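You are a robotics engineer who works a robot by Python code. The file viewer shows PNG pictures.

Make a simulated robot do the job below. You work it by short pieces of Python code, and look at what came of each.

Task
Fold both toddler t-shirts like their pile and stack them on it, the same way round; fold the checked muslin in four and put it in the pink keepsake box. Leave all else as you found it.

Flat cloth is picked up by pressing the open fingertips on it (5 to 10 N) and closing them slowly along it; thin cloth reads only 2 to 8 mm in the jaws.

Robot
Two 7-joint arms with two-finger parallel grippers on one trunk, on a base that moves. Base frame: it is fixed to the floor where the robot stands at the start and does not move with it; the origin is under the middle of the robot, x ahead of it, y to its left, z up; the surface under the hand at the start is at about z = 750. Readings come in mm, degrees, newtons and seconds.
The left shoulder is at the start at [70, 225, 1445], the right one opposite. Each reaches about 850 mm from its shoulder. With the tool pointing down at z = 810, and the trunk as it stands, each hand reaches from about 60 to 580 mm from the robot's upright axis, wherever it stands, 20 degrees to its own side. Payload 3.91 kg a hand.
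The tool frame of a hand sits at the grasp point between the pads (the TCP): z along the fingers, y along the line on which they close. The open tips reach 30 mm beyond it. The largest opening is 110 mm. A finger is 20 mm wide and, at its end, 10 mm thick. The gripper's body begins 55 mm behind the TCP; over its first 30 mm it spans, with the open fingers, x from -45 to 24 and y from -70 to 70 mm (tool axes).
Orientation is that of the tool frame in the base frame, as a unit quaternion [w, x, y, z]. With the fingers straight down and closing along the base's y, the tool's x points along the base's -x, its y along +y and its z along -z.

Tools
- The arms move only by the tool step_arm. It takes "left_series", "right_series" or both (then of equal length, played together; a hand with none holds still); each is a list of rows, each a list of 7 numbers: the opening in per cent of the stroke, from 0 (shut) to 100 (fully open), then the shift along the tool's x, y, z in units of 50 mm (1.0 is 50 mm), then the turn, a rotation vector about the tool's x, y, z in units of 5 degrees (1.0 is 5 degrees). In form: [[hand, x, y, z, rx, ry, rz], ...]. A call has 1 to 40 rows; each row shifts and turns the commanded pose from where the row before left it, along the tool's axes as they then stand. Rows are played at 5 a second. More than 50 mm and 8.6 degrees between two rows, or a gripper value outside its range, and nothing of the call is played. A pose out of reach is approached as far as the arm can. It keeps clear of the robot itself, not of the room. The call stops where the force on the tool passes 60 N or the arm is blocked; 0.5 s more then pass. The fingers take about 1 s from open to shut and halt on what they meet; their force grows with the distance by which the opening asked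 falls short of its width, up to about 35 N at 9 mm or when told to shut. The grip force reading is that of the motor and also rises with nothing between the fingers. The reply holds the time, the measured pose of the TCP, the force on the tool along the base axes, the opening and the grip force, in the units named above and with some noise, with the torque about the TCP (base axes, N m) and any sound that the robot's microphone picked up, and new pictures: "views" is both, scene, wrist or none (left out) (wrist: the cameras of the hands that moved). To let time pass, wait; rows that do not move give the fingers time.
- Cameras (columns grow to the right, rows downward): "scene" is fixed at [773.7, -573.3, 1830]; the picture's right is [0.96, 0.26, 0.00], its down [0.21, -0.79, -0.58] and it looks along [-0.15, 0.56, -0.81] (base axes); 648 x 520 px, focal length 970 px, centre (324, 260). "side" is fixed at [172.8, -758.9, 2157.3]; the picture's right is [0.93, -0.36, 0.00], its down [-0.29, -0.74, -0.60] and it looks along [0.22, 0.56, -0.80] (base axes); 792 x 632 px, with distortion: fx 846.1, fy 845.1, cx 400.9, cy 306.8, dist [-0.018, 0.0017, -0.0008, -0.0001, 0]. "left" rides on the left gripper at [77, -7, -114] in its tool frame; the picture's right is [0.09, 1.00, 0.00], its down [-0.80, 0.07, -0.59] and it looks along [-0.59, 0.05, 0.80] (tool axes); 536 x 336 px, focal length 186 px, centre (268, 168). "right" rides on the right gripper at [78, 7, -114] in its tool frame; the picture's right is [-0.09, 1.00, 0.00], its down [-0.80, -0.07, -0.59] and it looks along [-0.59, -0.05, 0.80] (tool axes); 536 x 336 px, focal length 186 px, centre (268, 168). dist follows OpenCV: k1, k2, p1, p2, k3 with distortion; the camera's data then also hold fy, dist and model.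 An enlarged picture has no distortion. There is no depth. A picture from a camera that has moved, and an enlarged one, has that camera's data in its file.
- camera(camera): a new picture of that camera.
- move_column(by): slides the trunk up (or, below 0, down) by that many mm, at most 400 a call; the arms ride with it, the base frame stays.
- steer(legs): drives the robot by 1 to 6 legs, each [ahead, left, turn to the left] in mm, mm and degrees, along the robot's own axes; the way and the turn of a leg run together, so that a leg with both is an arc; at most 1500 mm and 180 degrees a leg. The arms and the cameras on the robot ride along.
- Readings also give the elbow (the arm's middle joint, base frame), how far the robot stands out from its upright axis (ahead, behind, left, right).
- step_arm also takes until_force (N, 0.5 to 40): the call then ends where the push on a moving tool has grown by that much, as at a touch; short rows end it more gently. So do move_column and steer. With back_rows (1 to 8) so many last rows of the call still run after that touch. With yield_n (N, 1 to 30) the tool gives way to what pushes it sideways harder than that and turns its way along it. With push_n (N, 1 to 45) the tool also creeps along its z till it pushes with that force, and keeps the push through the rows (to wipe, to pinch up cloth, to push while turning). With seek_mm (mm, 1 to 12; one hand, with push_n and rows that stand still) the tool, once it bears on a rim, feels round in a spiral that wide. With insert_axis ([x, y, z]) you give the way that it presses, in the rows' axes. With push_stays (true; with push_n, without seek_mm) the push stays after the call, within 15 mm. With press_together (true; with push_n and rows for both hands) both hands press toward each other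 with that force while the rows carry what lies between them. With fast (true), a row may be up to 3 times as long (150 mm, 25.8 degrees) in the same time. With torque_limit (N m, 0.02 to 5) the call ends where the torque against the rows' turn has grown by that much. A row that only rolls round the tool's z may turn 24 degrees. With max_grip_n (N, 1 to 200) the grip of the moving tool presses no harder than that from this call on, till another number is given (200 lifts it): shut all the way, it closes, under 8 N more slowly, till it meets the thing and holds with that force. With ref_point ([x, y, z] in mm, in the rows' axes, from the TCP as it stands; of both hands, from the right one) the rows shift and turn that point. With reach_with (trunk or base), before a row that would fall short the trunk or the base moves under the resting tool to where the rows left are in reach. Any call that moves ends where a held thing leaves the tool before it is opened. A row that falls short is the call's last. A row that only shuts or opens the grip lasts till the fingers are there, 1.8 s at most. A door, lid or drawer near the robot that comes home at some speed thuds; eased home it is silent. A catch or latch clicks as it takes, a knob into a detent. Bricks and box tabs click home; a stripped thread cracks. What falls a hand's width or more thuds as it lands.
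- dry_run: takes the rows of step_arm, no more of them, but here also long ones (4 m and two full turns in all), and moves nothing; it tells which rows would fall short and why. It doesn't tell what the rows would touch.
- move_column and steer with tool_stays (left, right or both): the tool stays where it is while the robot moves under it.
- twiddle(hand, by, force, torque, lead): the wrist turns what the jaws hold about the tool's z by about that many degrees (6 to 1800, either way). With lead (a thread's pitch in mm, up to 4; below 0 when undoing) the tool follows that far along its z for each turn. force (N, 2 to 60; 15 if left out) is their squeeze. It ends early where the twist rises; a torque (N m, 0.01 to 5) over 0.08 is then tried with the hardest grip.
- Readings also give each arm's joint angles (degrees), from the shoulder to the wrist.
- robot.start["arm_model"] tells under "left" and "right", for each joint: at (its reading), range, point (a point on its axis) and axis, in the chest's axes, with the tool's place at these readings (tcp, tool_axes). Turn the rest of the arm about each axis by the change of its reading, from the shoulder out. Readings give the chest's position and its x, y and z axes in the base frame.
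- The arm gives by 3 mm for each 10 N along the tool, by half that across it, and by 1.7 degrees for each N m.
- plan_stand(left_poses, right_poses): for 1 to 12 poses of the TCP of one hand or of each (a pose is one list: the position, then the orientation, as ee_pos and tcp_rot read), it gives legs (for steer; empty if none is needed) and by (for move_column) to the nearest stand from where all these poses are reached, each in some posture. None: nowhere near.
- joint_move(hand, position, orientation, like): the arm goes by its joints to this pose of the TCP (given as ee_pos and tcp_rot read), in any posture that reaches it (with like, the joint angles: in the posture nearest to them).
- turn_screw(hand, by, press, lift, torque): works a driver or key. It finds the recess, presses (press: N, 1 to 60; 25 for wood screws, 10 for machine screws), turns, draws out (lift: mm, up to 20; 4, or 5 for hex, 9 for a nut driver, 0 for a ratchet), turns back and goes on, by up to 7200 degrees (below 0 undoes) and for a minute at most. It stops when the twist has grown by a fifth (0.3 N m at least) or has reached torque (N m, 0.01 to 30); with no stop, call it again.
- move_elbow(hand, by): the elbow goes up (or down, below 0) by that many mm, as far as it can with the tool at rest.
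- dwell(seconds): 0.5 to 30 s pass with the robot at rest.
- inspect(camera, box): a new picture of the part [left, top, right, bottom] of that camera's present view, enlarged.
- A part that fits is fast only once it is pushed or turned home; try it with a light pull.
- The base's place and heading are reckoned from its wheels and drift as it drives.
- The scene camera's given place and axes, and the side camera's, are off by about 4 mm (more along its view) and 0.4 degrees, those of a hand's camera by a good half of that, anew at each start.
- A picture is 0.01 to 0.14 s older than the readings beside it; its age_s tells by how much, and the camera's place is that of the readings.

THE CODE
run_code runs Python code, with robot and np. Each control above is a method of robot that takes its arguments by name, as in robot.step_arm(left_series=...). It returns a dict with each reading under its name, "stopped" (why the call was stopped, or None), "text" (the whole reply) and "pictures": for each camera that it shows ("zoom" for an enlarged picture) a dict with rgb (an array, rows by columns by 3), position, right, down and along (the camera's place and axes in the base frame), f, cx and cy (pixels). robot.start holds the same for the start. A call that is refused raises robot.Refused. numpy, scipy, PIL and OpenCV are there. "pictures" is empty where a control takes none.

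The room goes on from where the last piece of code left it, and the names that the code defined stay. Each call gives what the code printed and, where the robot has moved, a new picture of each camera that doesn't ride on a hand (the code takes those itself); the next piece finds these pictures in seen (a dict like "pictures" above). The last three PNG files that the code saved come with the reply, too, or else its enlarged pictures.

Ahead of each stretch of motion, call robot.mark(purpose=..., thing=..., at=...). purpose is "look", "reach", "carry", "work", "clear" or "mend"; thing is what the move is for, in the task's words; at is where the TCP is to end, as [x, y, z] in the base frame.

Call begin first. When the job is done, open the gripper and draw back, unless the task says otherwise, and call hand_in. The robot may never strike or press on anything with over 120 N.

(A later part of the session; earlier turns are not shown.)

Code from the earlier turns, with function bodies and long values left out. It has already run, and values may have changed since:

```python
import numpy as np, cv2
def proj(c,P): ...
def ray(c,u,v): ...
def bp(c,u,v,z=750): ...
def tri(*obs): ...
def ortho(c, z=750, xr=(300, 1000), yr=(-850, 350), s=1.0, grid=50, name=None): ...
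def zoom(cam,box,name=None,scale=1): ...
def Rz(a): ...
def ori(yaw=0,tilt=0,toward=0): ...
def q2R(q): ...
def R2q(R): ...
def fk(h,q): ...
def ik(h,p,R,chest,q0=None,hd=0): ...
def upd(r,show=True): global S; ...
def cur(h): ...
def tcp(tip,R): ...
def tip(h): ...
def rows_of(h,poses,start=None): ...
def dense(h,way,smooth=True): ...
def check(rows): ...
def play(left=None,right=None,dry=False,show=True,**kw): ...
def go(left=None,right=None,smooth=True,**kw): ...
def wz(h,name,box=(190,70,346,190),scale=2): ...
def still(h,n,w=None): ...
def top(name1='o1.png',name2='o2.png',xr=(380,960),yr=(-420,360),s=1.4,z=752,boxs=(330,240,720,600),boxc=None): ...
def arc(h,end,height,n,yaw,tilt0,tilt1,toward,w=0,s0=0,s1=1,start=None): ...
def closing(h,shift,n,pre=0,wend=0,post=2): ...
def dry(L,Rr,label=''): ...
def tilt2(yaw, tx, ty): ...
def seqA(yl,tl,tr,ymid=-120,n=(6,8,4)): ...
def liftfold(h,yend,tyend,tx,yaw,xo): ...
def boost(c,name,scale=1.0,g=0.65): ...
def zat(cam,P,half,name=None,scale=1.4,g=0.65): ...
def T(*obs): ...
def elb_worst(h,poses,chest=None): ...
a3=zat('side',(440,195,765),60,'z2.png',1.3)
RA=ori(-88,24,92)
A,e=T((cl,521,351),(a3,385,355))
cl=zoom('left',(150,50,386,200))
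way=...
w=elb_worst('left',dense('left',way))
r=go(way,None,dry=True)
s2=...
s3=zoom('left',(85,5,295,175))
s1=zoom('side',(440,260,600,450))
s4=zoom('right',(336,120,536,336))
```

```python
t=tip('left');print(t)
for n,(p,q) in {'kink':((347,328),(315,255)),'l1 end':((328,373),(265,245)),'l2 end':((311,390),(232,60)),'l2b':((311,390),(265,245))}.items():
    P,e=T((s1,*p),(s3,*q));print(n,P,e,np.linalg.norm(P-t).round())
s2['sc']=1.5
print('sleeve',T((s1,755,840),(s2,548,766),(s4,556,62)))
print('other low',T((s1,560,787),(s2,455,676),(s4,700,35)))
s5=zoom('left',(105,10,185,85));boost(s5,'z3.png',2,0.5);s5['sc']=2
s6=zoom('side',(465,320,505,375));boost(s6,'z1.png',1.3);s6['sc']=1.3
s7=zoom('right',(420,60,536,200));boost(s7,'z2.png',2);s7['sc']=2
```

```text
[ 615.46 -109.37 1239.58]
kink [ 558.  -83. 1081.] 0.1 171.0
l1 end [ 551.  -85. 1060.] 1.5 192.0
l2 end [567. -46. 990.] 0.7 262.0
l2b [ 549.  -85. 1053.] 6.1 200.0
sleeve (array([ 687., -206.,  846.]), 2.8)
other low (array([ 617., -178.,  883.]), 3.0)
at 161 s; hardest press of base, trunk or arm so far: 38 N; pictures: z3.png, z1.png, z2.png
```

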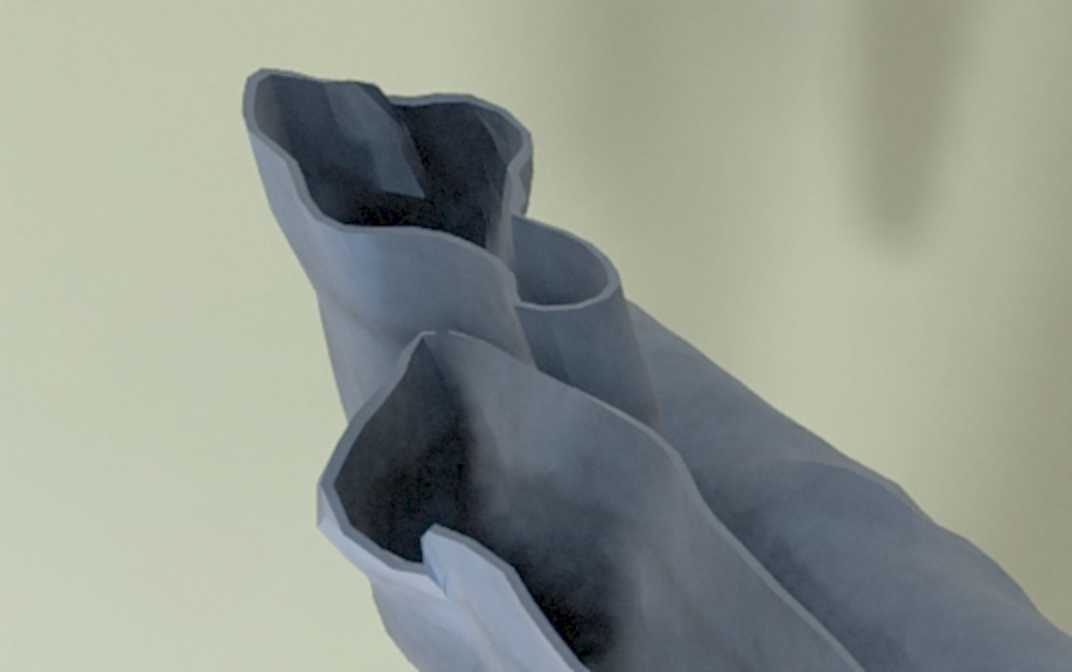

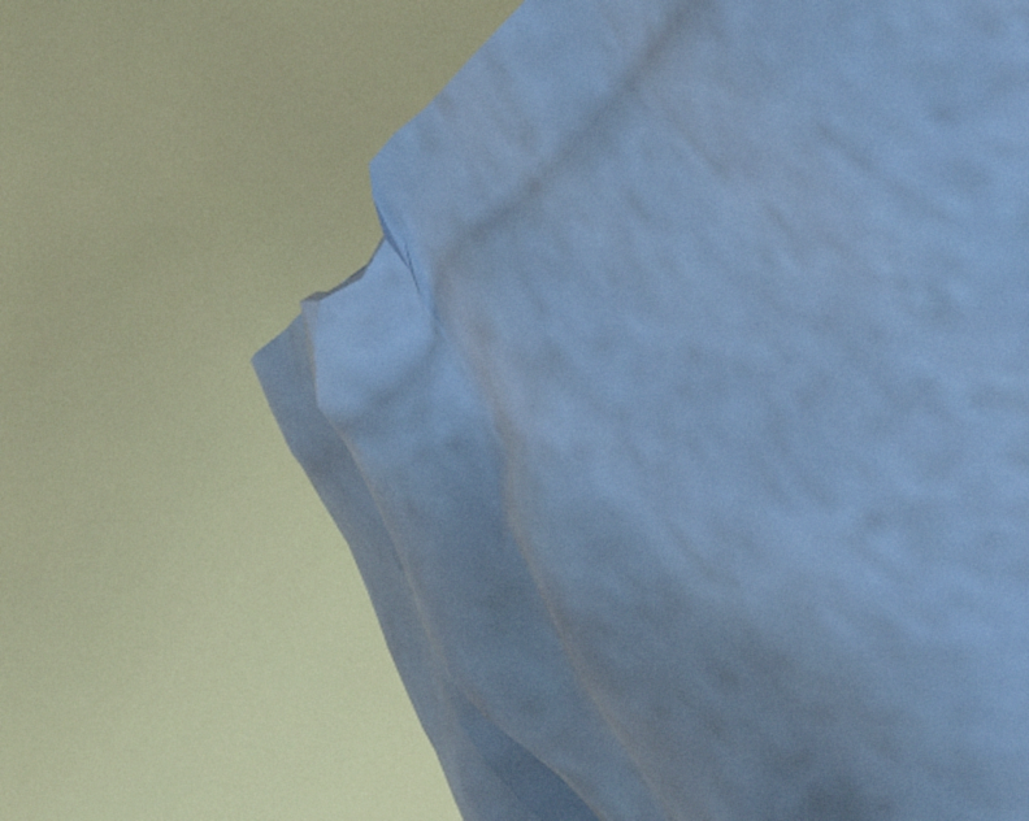

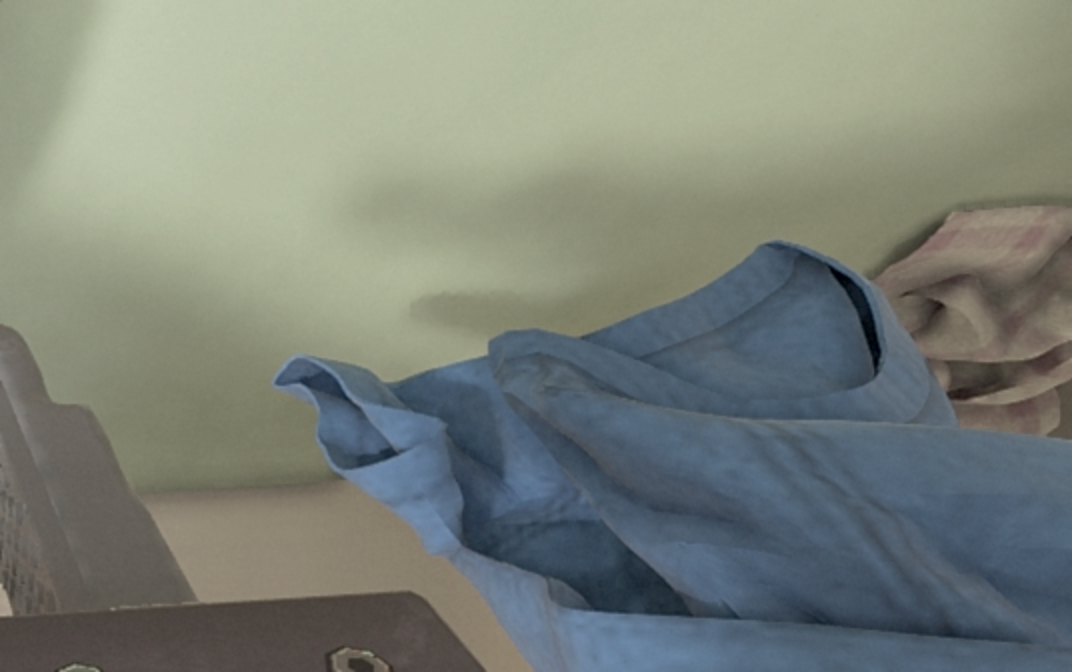

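```python
L=[((715,-150,1240),ori(-48,42,0),0,12)]
RG=Rz(20)@ori(0,70,0)
Rr=[((530,-310,1040),Rz(10)@ori(0,50,0),70,6),((570,-215,1085),RG,70,6)]
print(elb_worst('left',dense('left',L)),elb_worst('right',dense('right',Rr)));r=go(L,Rr,dry=True)
if 'every row' in r['text']:
    robot.mark(purpose='reach',thing='blue t-shirt',at=[545,-225,1095])
    go(L,Rr)
    s1=zat('side',(670,-170,1060),170,'z1.png',1.3);s3=zoom('left',(60,0,330,170));boost(s3,'z3.png',2);s3['sc']=2
    s4=zoom('right',(90,0,446,230));boost(s4,'z2.png',2);s4['sc']=2
```

```text
[59, 64, 69, 74, 79, 84, 90, 95, 101, 107, 113, 119] [17, 17, 17, 18, 18, 19, 20, 22, 24, 27, 31, 34]
{'left_series': (np.float64(9.0), np.float64(3.3), 12), 'right_series': (np.float64(19.0), np.float64(4.3), 12)}
every row is in reach
t 163.6 stopped: None
  left [ 695.4 -149.3 1261.5] z [ 0.67  0.   -0.74] x [-0.5   0.74 -0.45] F [2.4, 1.2, -0.1] w 2.3 g 35.3 elb [428.0, 120.0, 1520.0] q [106, 20, -105, 94, -67, -26, 114]
  right [ 543.6 -224.2 1094.6] z [ 0.88  0.32 -0.35] x [-0.33 -0.12 -0.94] F [-1.5, -3.8, 4.1] w 70.8 g 0.2 elb [252.0, -597.0, 1227.0] q [25, 42, -85, 115, 47, -36, 31]
  base [82.8, -184.9, 0.1] chest [85.1, -189.0, 1442.1]
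   ["left joints allow a turn about the tool's z of: [310.0, -70.0]", "right joints allow a turn about the tool's z of: [180.0, -230.0]", 'hardest press of base, trunk or arm so far: 38 N', 'stops so far: 1']
at 166 s; hardest press of base, trunk or arm so far: 38 N; pictures: scene, side, z1.png, z3.png, z2.png
```

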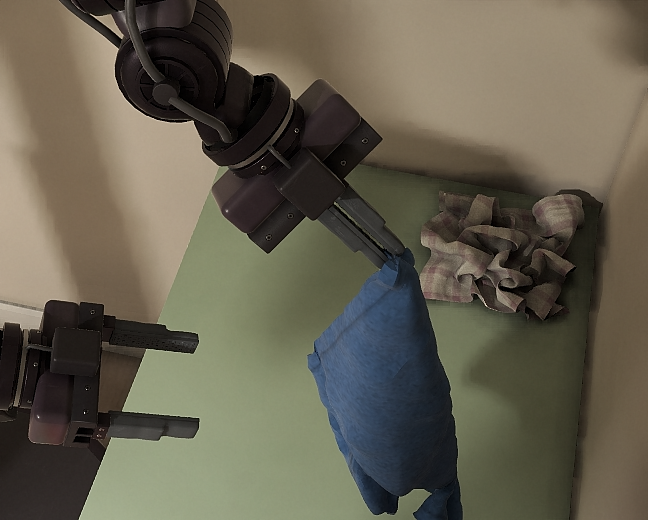

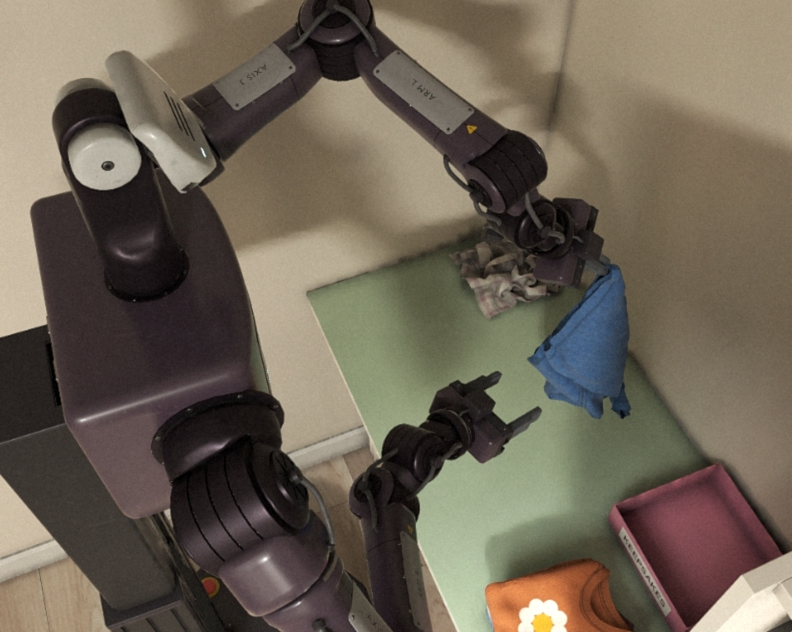

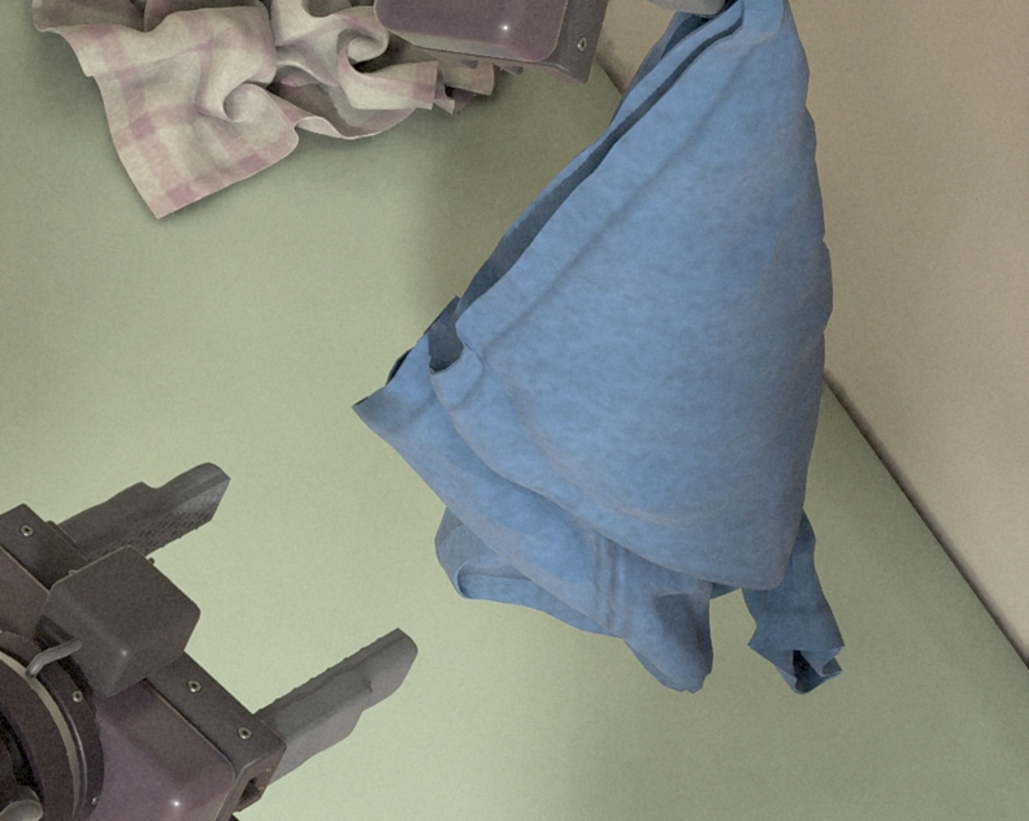

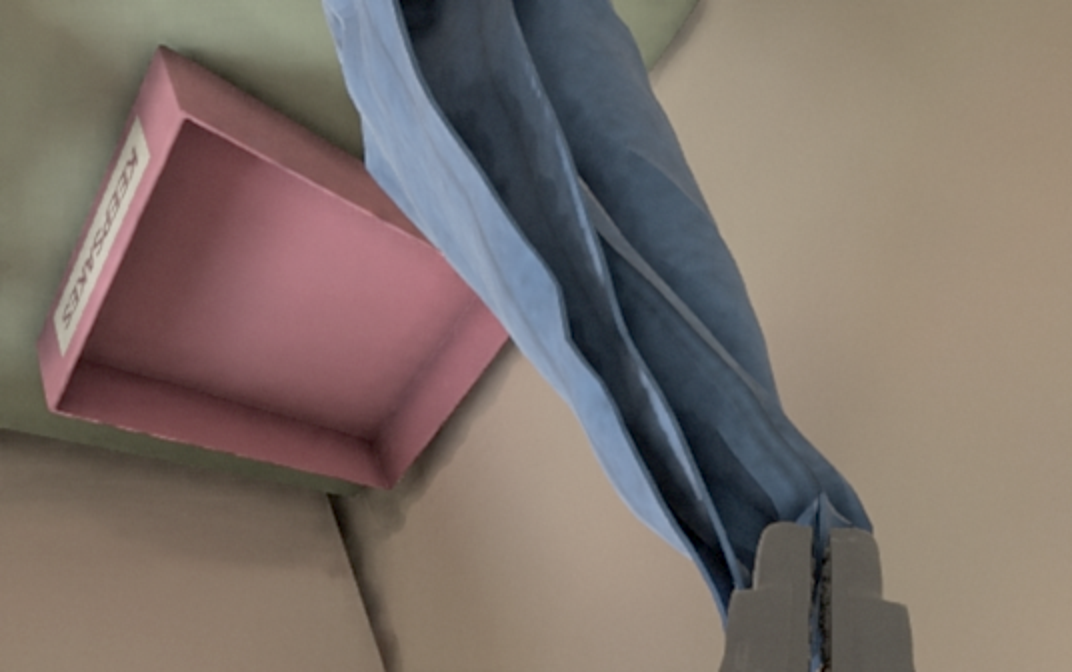

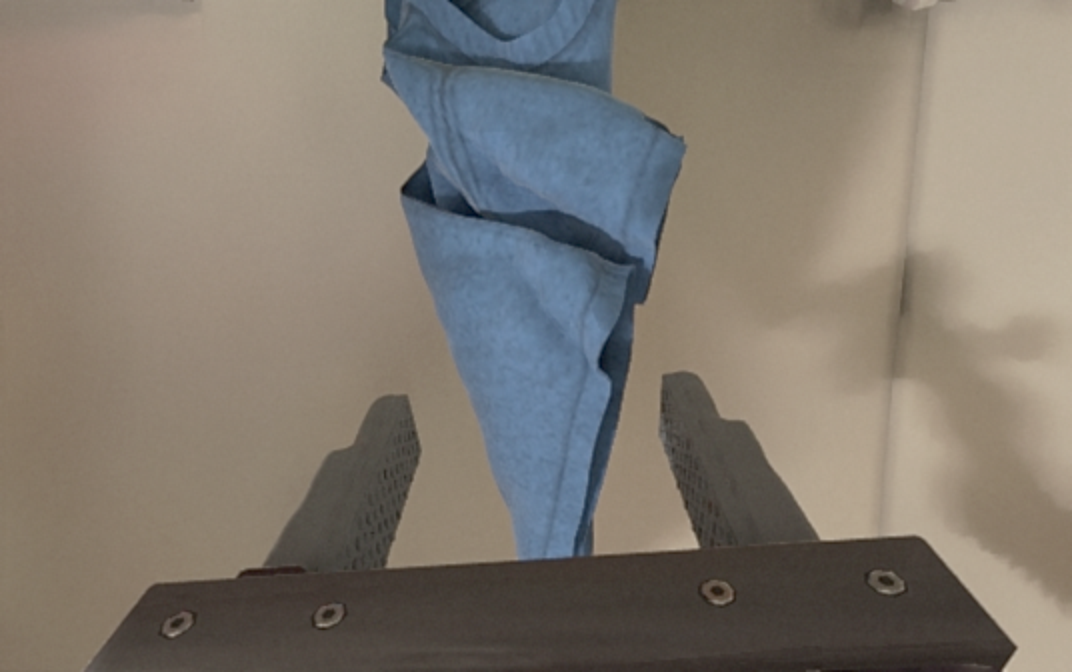

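```python
s2=zoom('scene',(280,310,400,420));boost(s2,'z1.png',1.5);s2['sc']=1.5
C2,e=T((s4,632,266),(s1,432,372));print('corner',C2,e,np.linalg.norm(C2-tip('left')))
print('kink',T((s4,608,380),(s1,457,322)))
print('armpit',T((s4,403,190),(s1,778,585)))
print('sleeve tip',T((s4,685,140),(s1,353,406)),'sleeve low',T((s4,643,302),(s1,457,296)))
s7=zoom('right',(250,60,340,140));boost(s7,'z2.png',2);s7['sc']=2
```

```text
corner [ 662. -132. 1034.] 0.1 212.83698935260213
kink (array([ 657., -147., 1086.]), 3.1)
armpit (array([ 758., -222.,  977.]), 0.7)
sleeve tip (array([ 651., -108.,  985.]), 1.8) sleeve low (array([ 678., -117., 1050.]), 1.7)
at 166 s; hardest press of base, trunk or arm so far: 38 N; pictures: z1.png, z2.png
```

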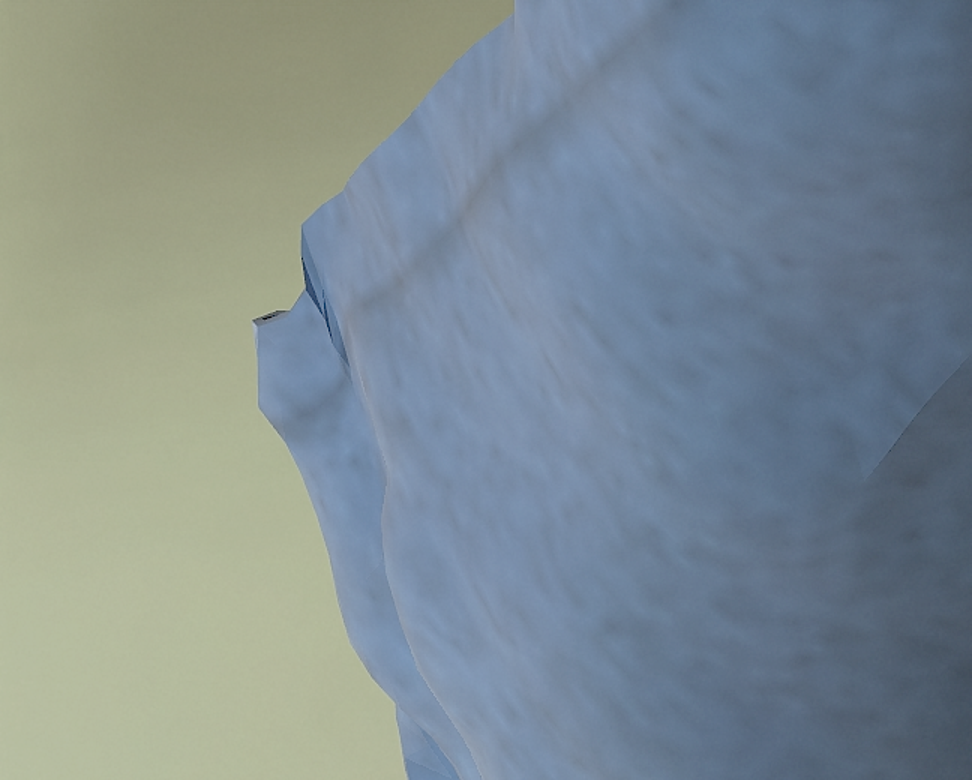

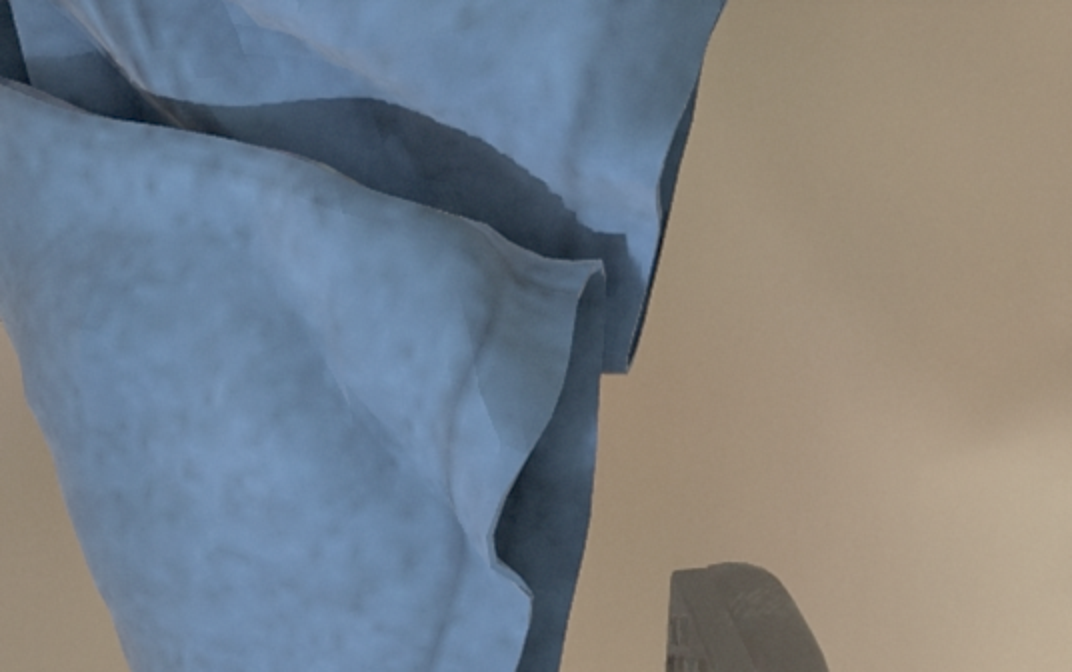

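```python
RLn=Rz(30)@cur('left')[1]
L=[((715,-115,1240),RLn,0,8)]
RG=Rz(-6)@ori(0,70,0)
Rr=[((600,-128,1070),RG,40,8)]
print(elb_worst('left',dense('left',L)),elb_worst('right',dense('right',Rr)));r=go(L,Rr,dry=True)
if 'every row' in r['text']:
    go(L,Rr)
    s1=zat('side',(660,-120,1040),90,'z1.png',1.3);s2=zat('scene',(660,-120,1040),90,'z3.png',1.5)
    s4=zoom('right',(170,40,366,190));boost(s4,'z2.png',2);s4['sc']=2
```

```text
[123, 128, 133, 138, 143, 149, 154, 160] [44, 56, 70, 86, 103, 121, 141, 162]
{'left_series': (np.float64(3.2), np.float64(3.8), 8), 'right_series': (np.float64(13.1), np.float64(3.2), 8)}
every row is in reach
t 169.1 stopped: None
  left [ 697.5 -126.1 1262.1] z [ 0.58  0.34 -0.75] x [-0.8   0.4  -0.44] F [3.5, 1.3, 0.1] w 2.3 g 34.8 elb [431.0, 35.0, 1547.0] q [112, 3, -115, 79, -82, -15, 146]
  right [ 571.9 -124.9 1080.7] z [ 0.94 -0.09 -0.34] x [-0.34  0.03 -0.94] F [-2.4, -2.2, 3.2] w 39.7 g 0.1 elb [233.0, -375.0, 1156.0] q [15, -4, -75, 81, 78, -33, 4]
  base [82.8, -184.9, 0.1] chest [85.4, -187.9, 1441.9]
   ["left joints allow a turn about the tool's z of: [330.0, -20.0]", "right joints allow a turn about the tool's z of: [50.0, -180.0]", 'hardest press of base, trunk or arm so far: 38 N', 'stops so far: 1']
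at 171 s; hardest press of base, trunk or arm so far: 38 N; pictures: scene, side, z1.png, z3.png, z2.png
```

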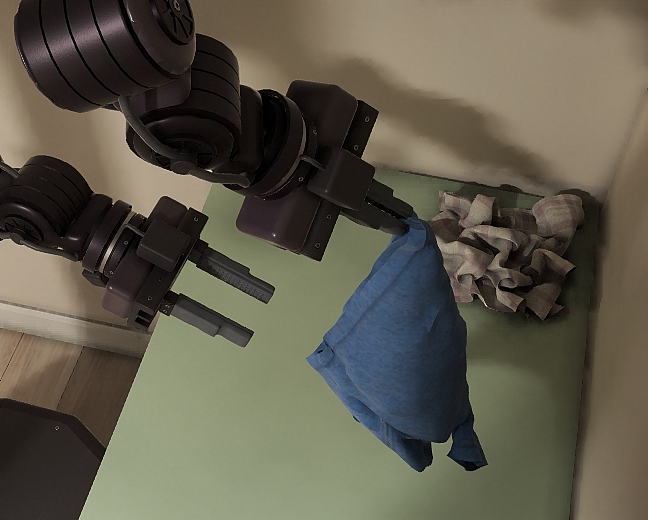

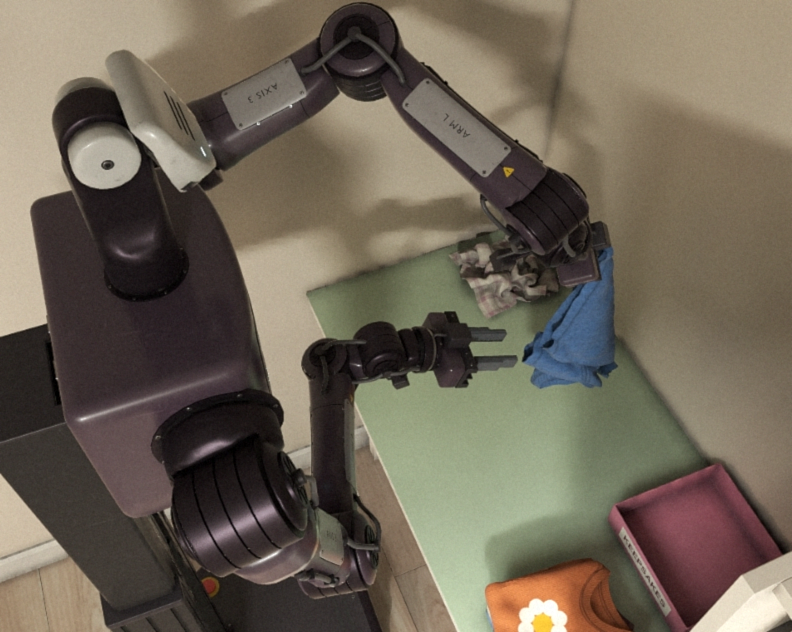

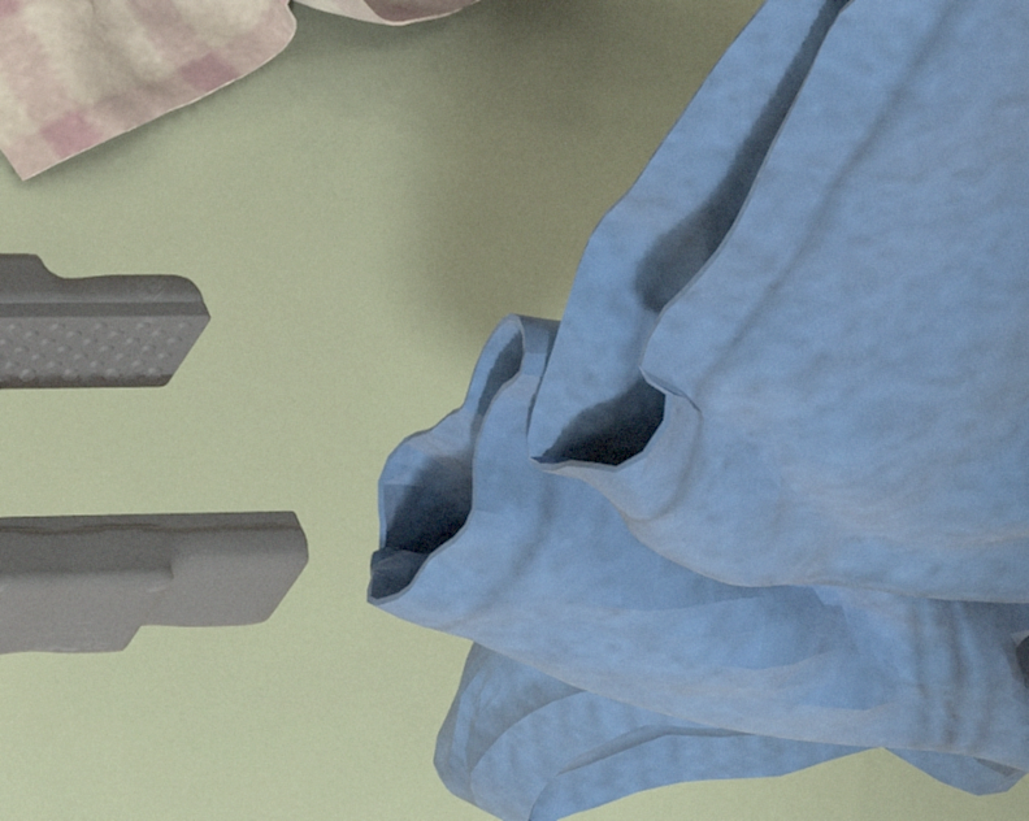

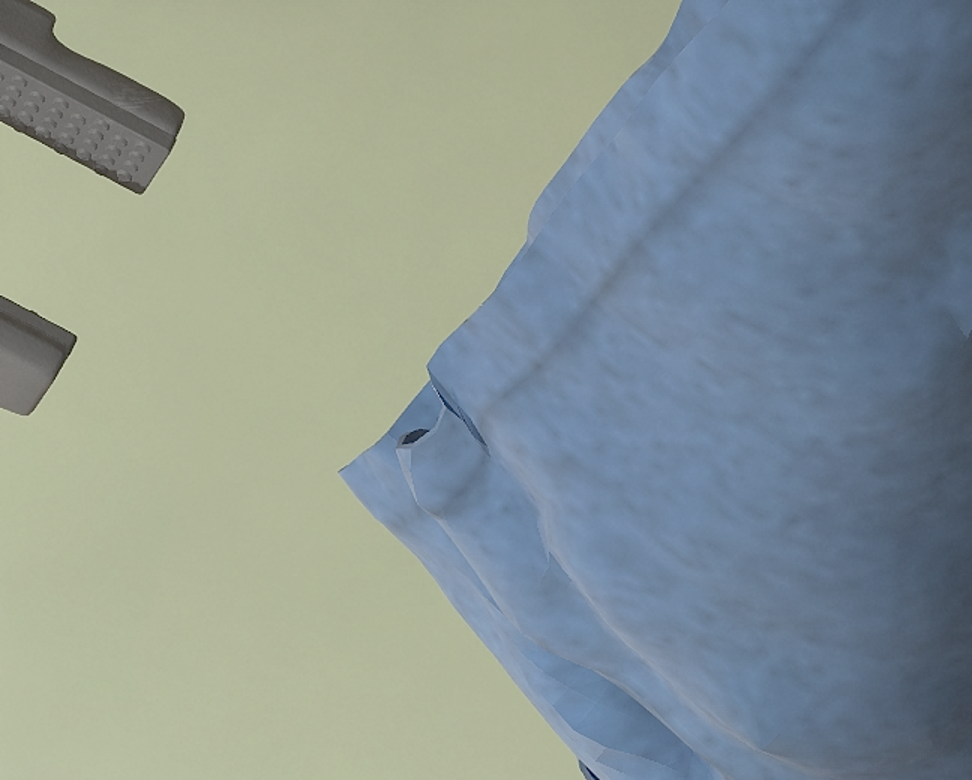

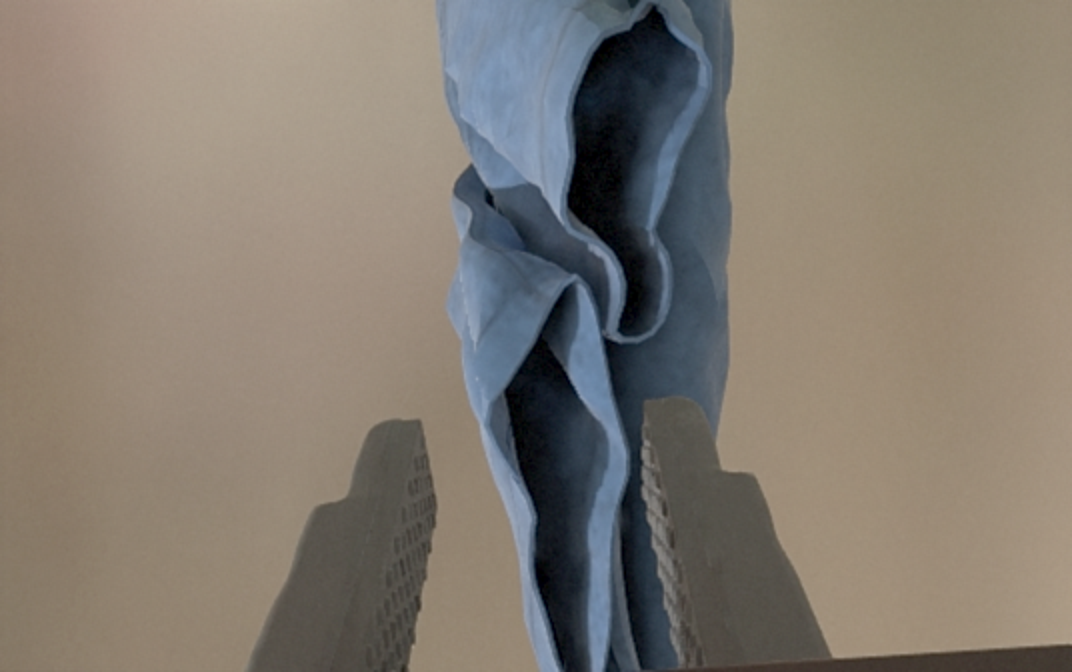

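```python
print('corner',T((s4,577,277),(s1,533,458),(s2,398,447)))
print('back bulge',T((s4,487,412),(s1,667,400)),T((s4,510,385),(s1,620,466)),T((s4,530,520),(s1,645,372)))
print('front',T((s4,622,455),(s1,590,237)))
print('sleeve top',T((s4,620,338),(s1,515,317)),T((s4,665,290),(s1,482,360)),T((s4,570,215),(s1,472,510)))
print(tip('right'))
```

```text
corner (array([ 653., -128., 1036.]), 26.8)
back bulge (array([ 671., -148., 1070.]), 15.7) (array([ 664., -145., 1059.]), 10.4) (array([ 661., -145., 1095.]), 24.4)
front (array([ 670., -115., 1082.]), 2.6)
sleeve top (array([ 663., -111., 1052.]), 9.1) (array([ 660., -103., 1039.]), 12.1) (array([ 651., -124., 1021.]), 5.3)
[ 599.96 -127.68 1070.45]
at 171 s; hardest press of base, trunk or arm so far: 38 N; pictures: none, as the robot has not moved
```

```python
s1=zat('side',(660,-120,1040),90,'z1.png',1.3);s2=zat('scene',(660,-120,1040),90,'z3.png',1.5)
s4=zoom('right',(170,40,366,190));boost(s4,'z2.png',2);s4['sc']=2
```

```text
at 171 s; hardest press of base, trunk or arm so far: 38 N; pictures: z1.png, z3.png, z2.png
```

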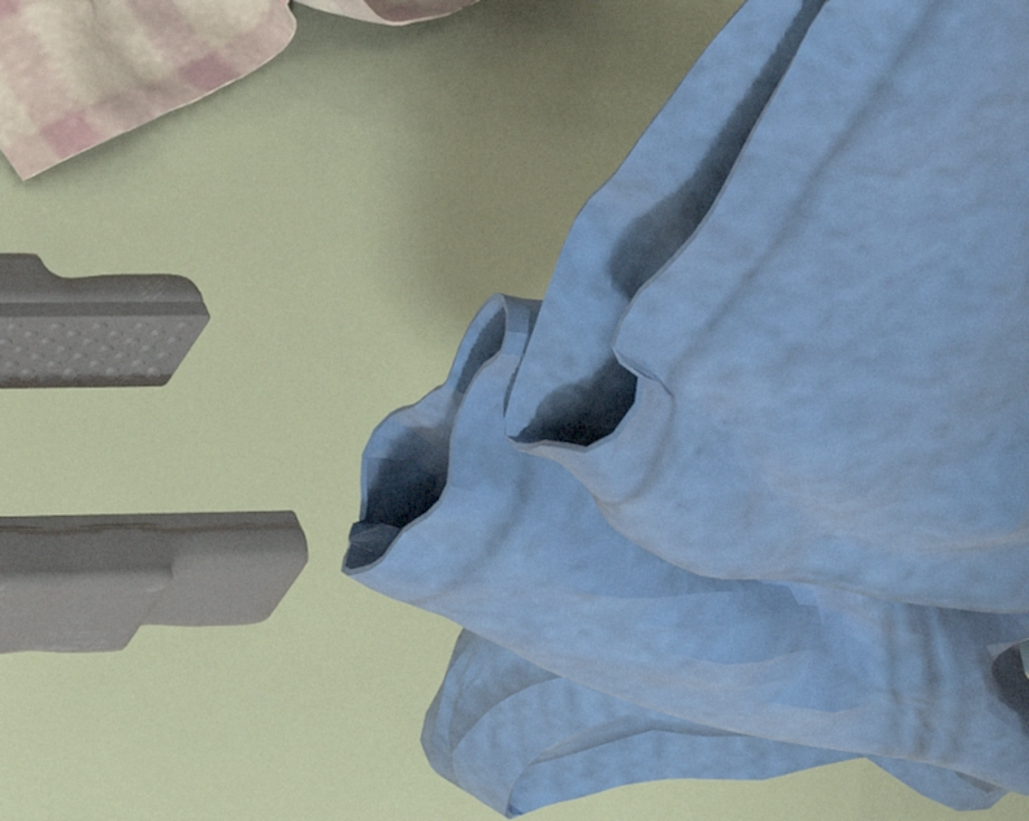

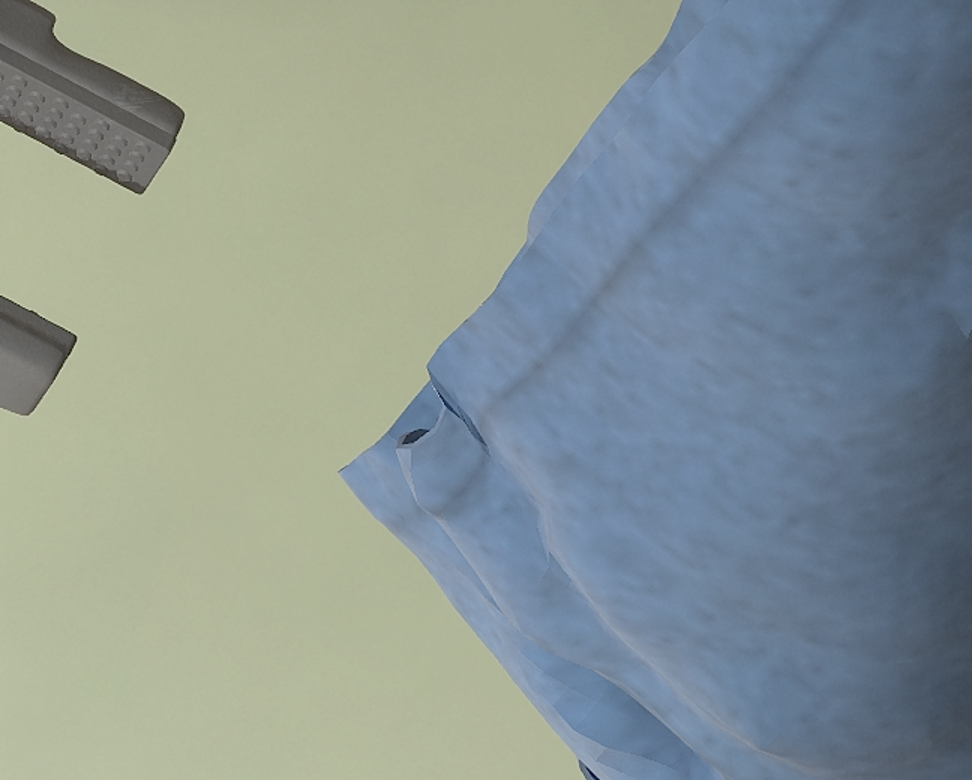

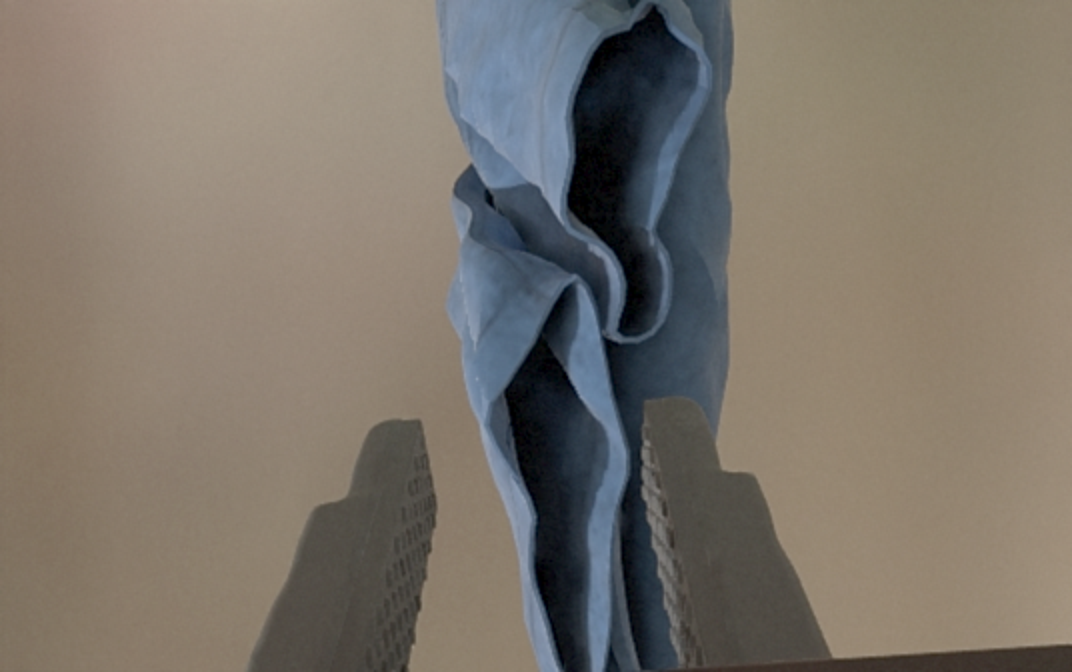

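```python
print('corner',T((s4,577,277),(s1,507,436)),'sleeve top',T((s4,620,338),(s1,497,295)),'front',T((s4,622,455),(s1,577,215)),'back',T((s4,510,385),(s1,590,448)))
robot.mark(purpose='reach',thing='blue t-shirt',at=[652,-129,1065])
go(None,[((640,-128,1070),RG,44,3),((680,-132,1054),RG,44,4)],show=False)
s4=zoom('right',(170,40,366,190));boost(s4,'z2.png',2);s1=zat('side',(660,-120,1040),90,'z1.png',1.3)
```

```text
corner (array([ 657., -122., 1036.]), 2.3) sleeve top (array([ 661., -109., 1053.]), 18.8) front (array([ 669., -113., 1083.]), 6.4) back (array([ 659., -142., 1060.]), 1.5)
at 174 s; hardest press of base, trunk or arm so far: 38 N; pictures: scene, side, z2.png, z1.png
```

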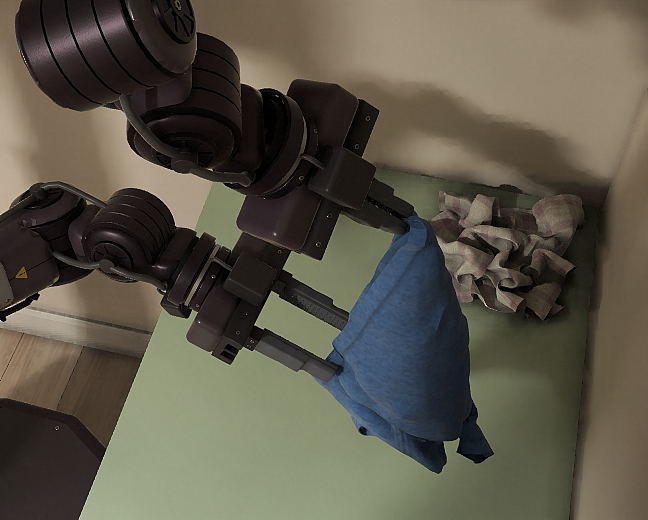

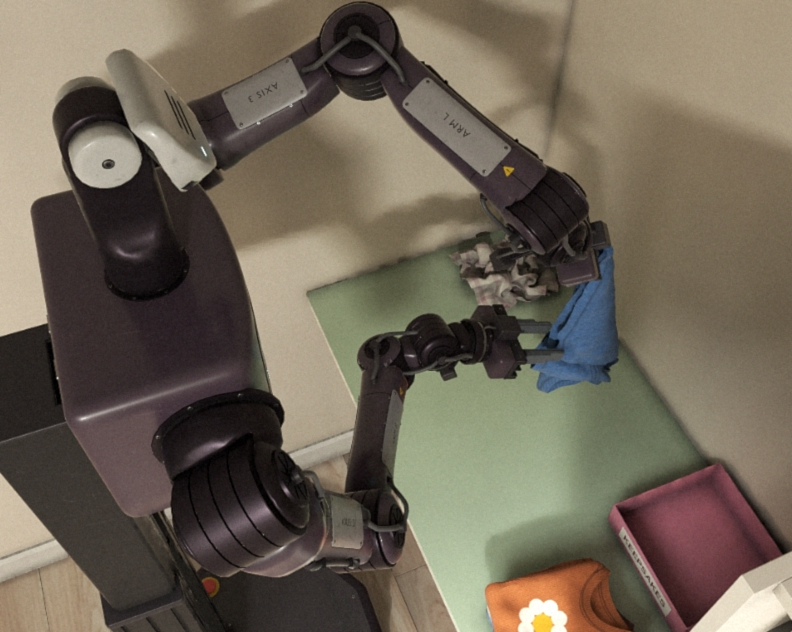

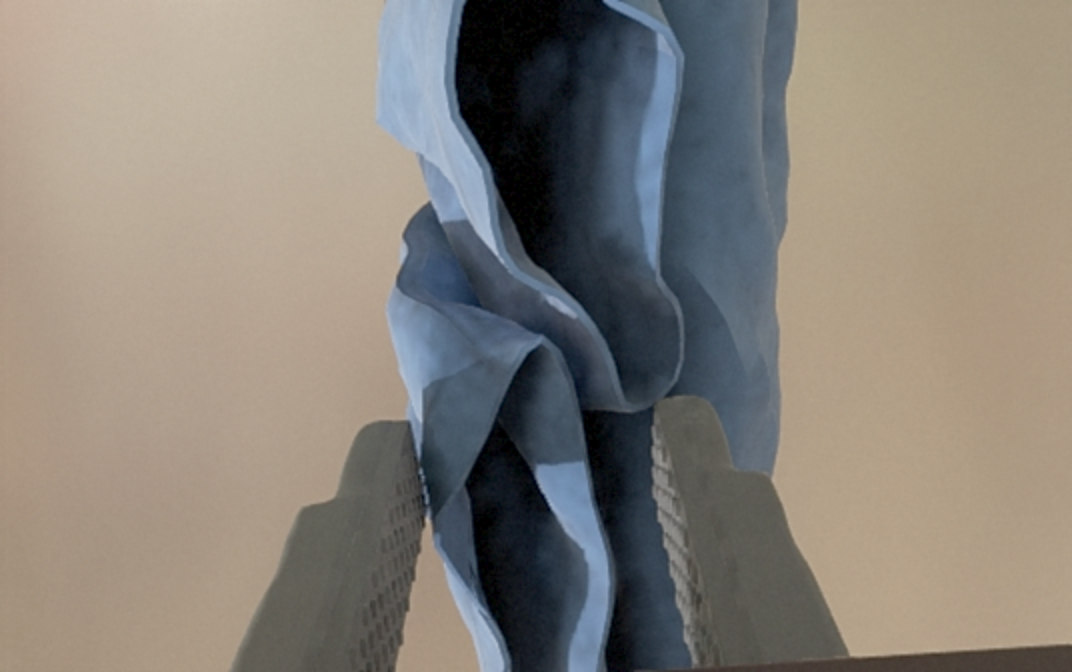

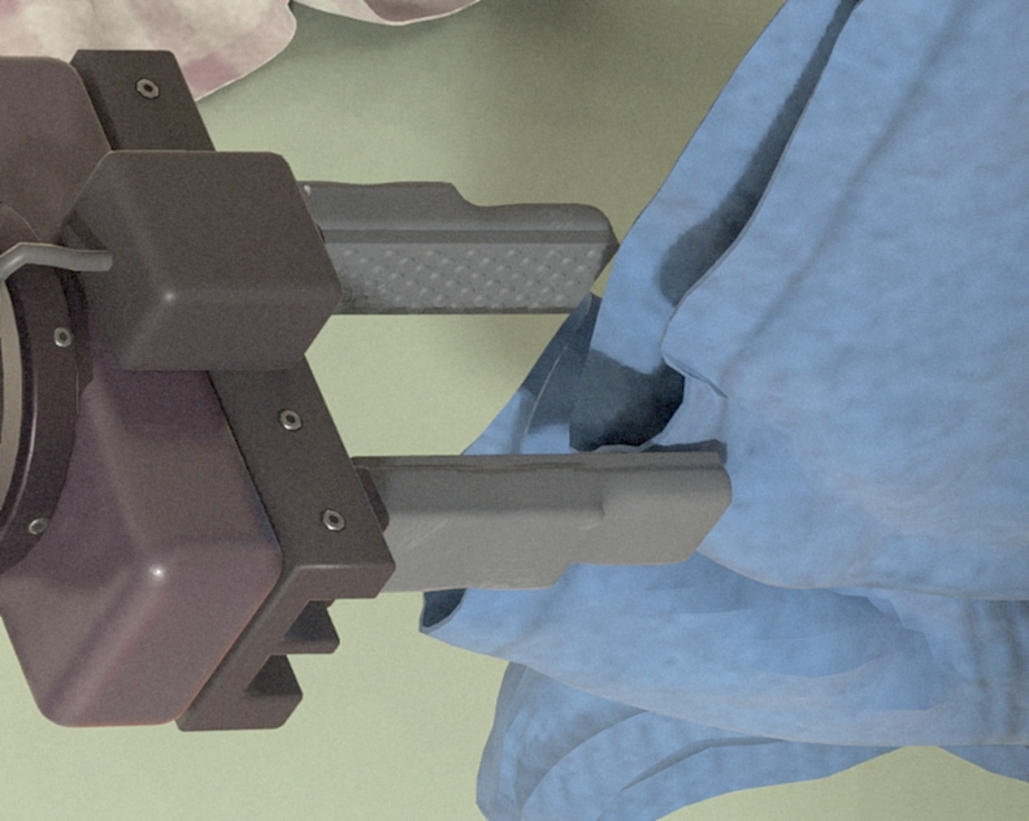

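```python
t=tip('right')
go(None,[(t+[14,-6,-2],None,44,3),(t+[16,-6,-2],None,0,4),(None,None,0,3)])
s4=zoom('right',(170,40,366,190));boost(s4,'z2.png',2);s1=zat('side',(660,-120,1040),90,'z1.png',1.3)
```

```text
t 177.1 stopped: None
  left [ 697.7 -125.  1262.4] z [ 0.58  0.34 -0.75] x [-0.8   0.4  -0.44] F [2.9, 0.8, 1.1] w 2.3 g 34.6 elb [431.0, 36.0, 1548.0] q [112, 3, -115, 79, -82, -15, 146]
  right [ 667.3 -134.4 1062. ] z [ 0.93 -0.1  -0.34] x [-0.34  0.03 -0.94] F [-2.9, -2.6, 4.2] w 2.9 g 28.9 elb [277.0, -366.0, 1174.0] q [24, -6, -67, 66, 61, -34, 18]
  base [82.8, -184.9, 0.1] chest [85.9, -187.7, 1442.4]
   ["right joints allow a turn about the tool's z of: [0.0, -360.0]", 'hardest press of base, trunk or arm so far: 38 N', 'stops so far: 1']
at 177 s; hardest press of base, trunk or arm so far: 38 N; pictures: scene, side, z2.png, z1.png
```

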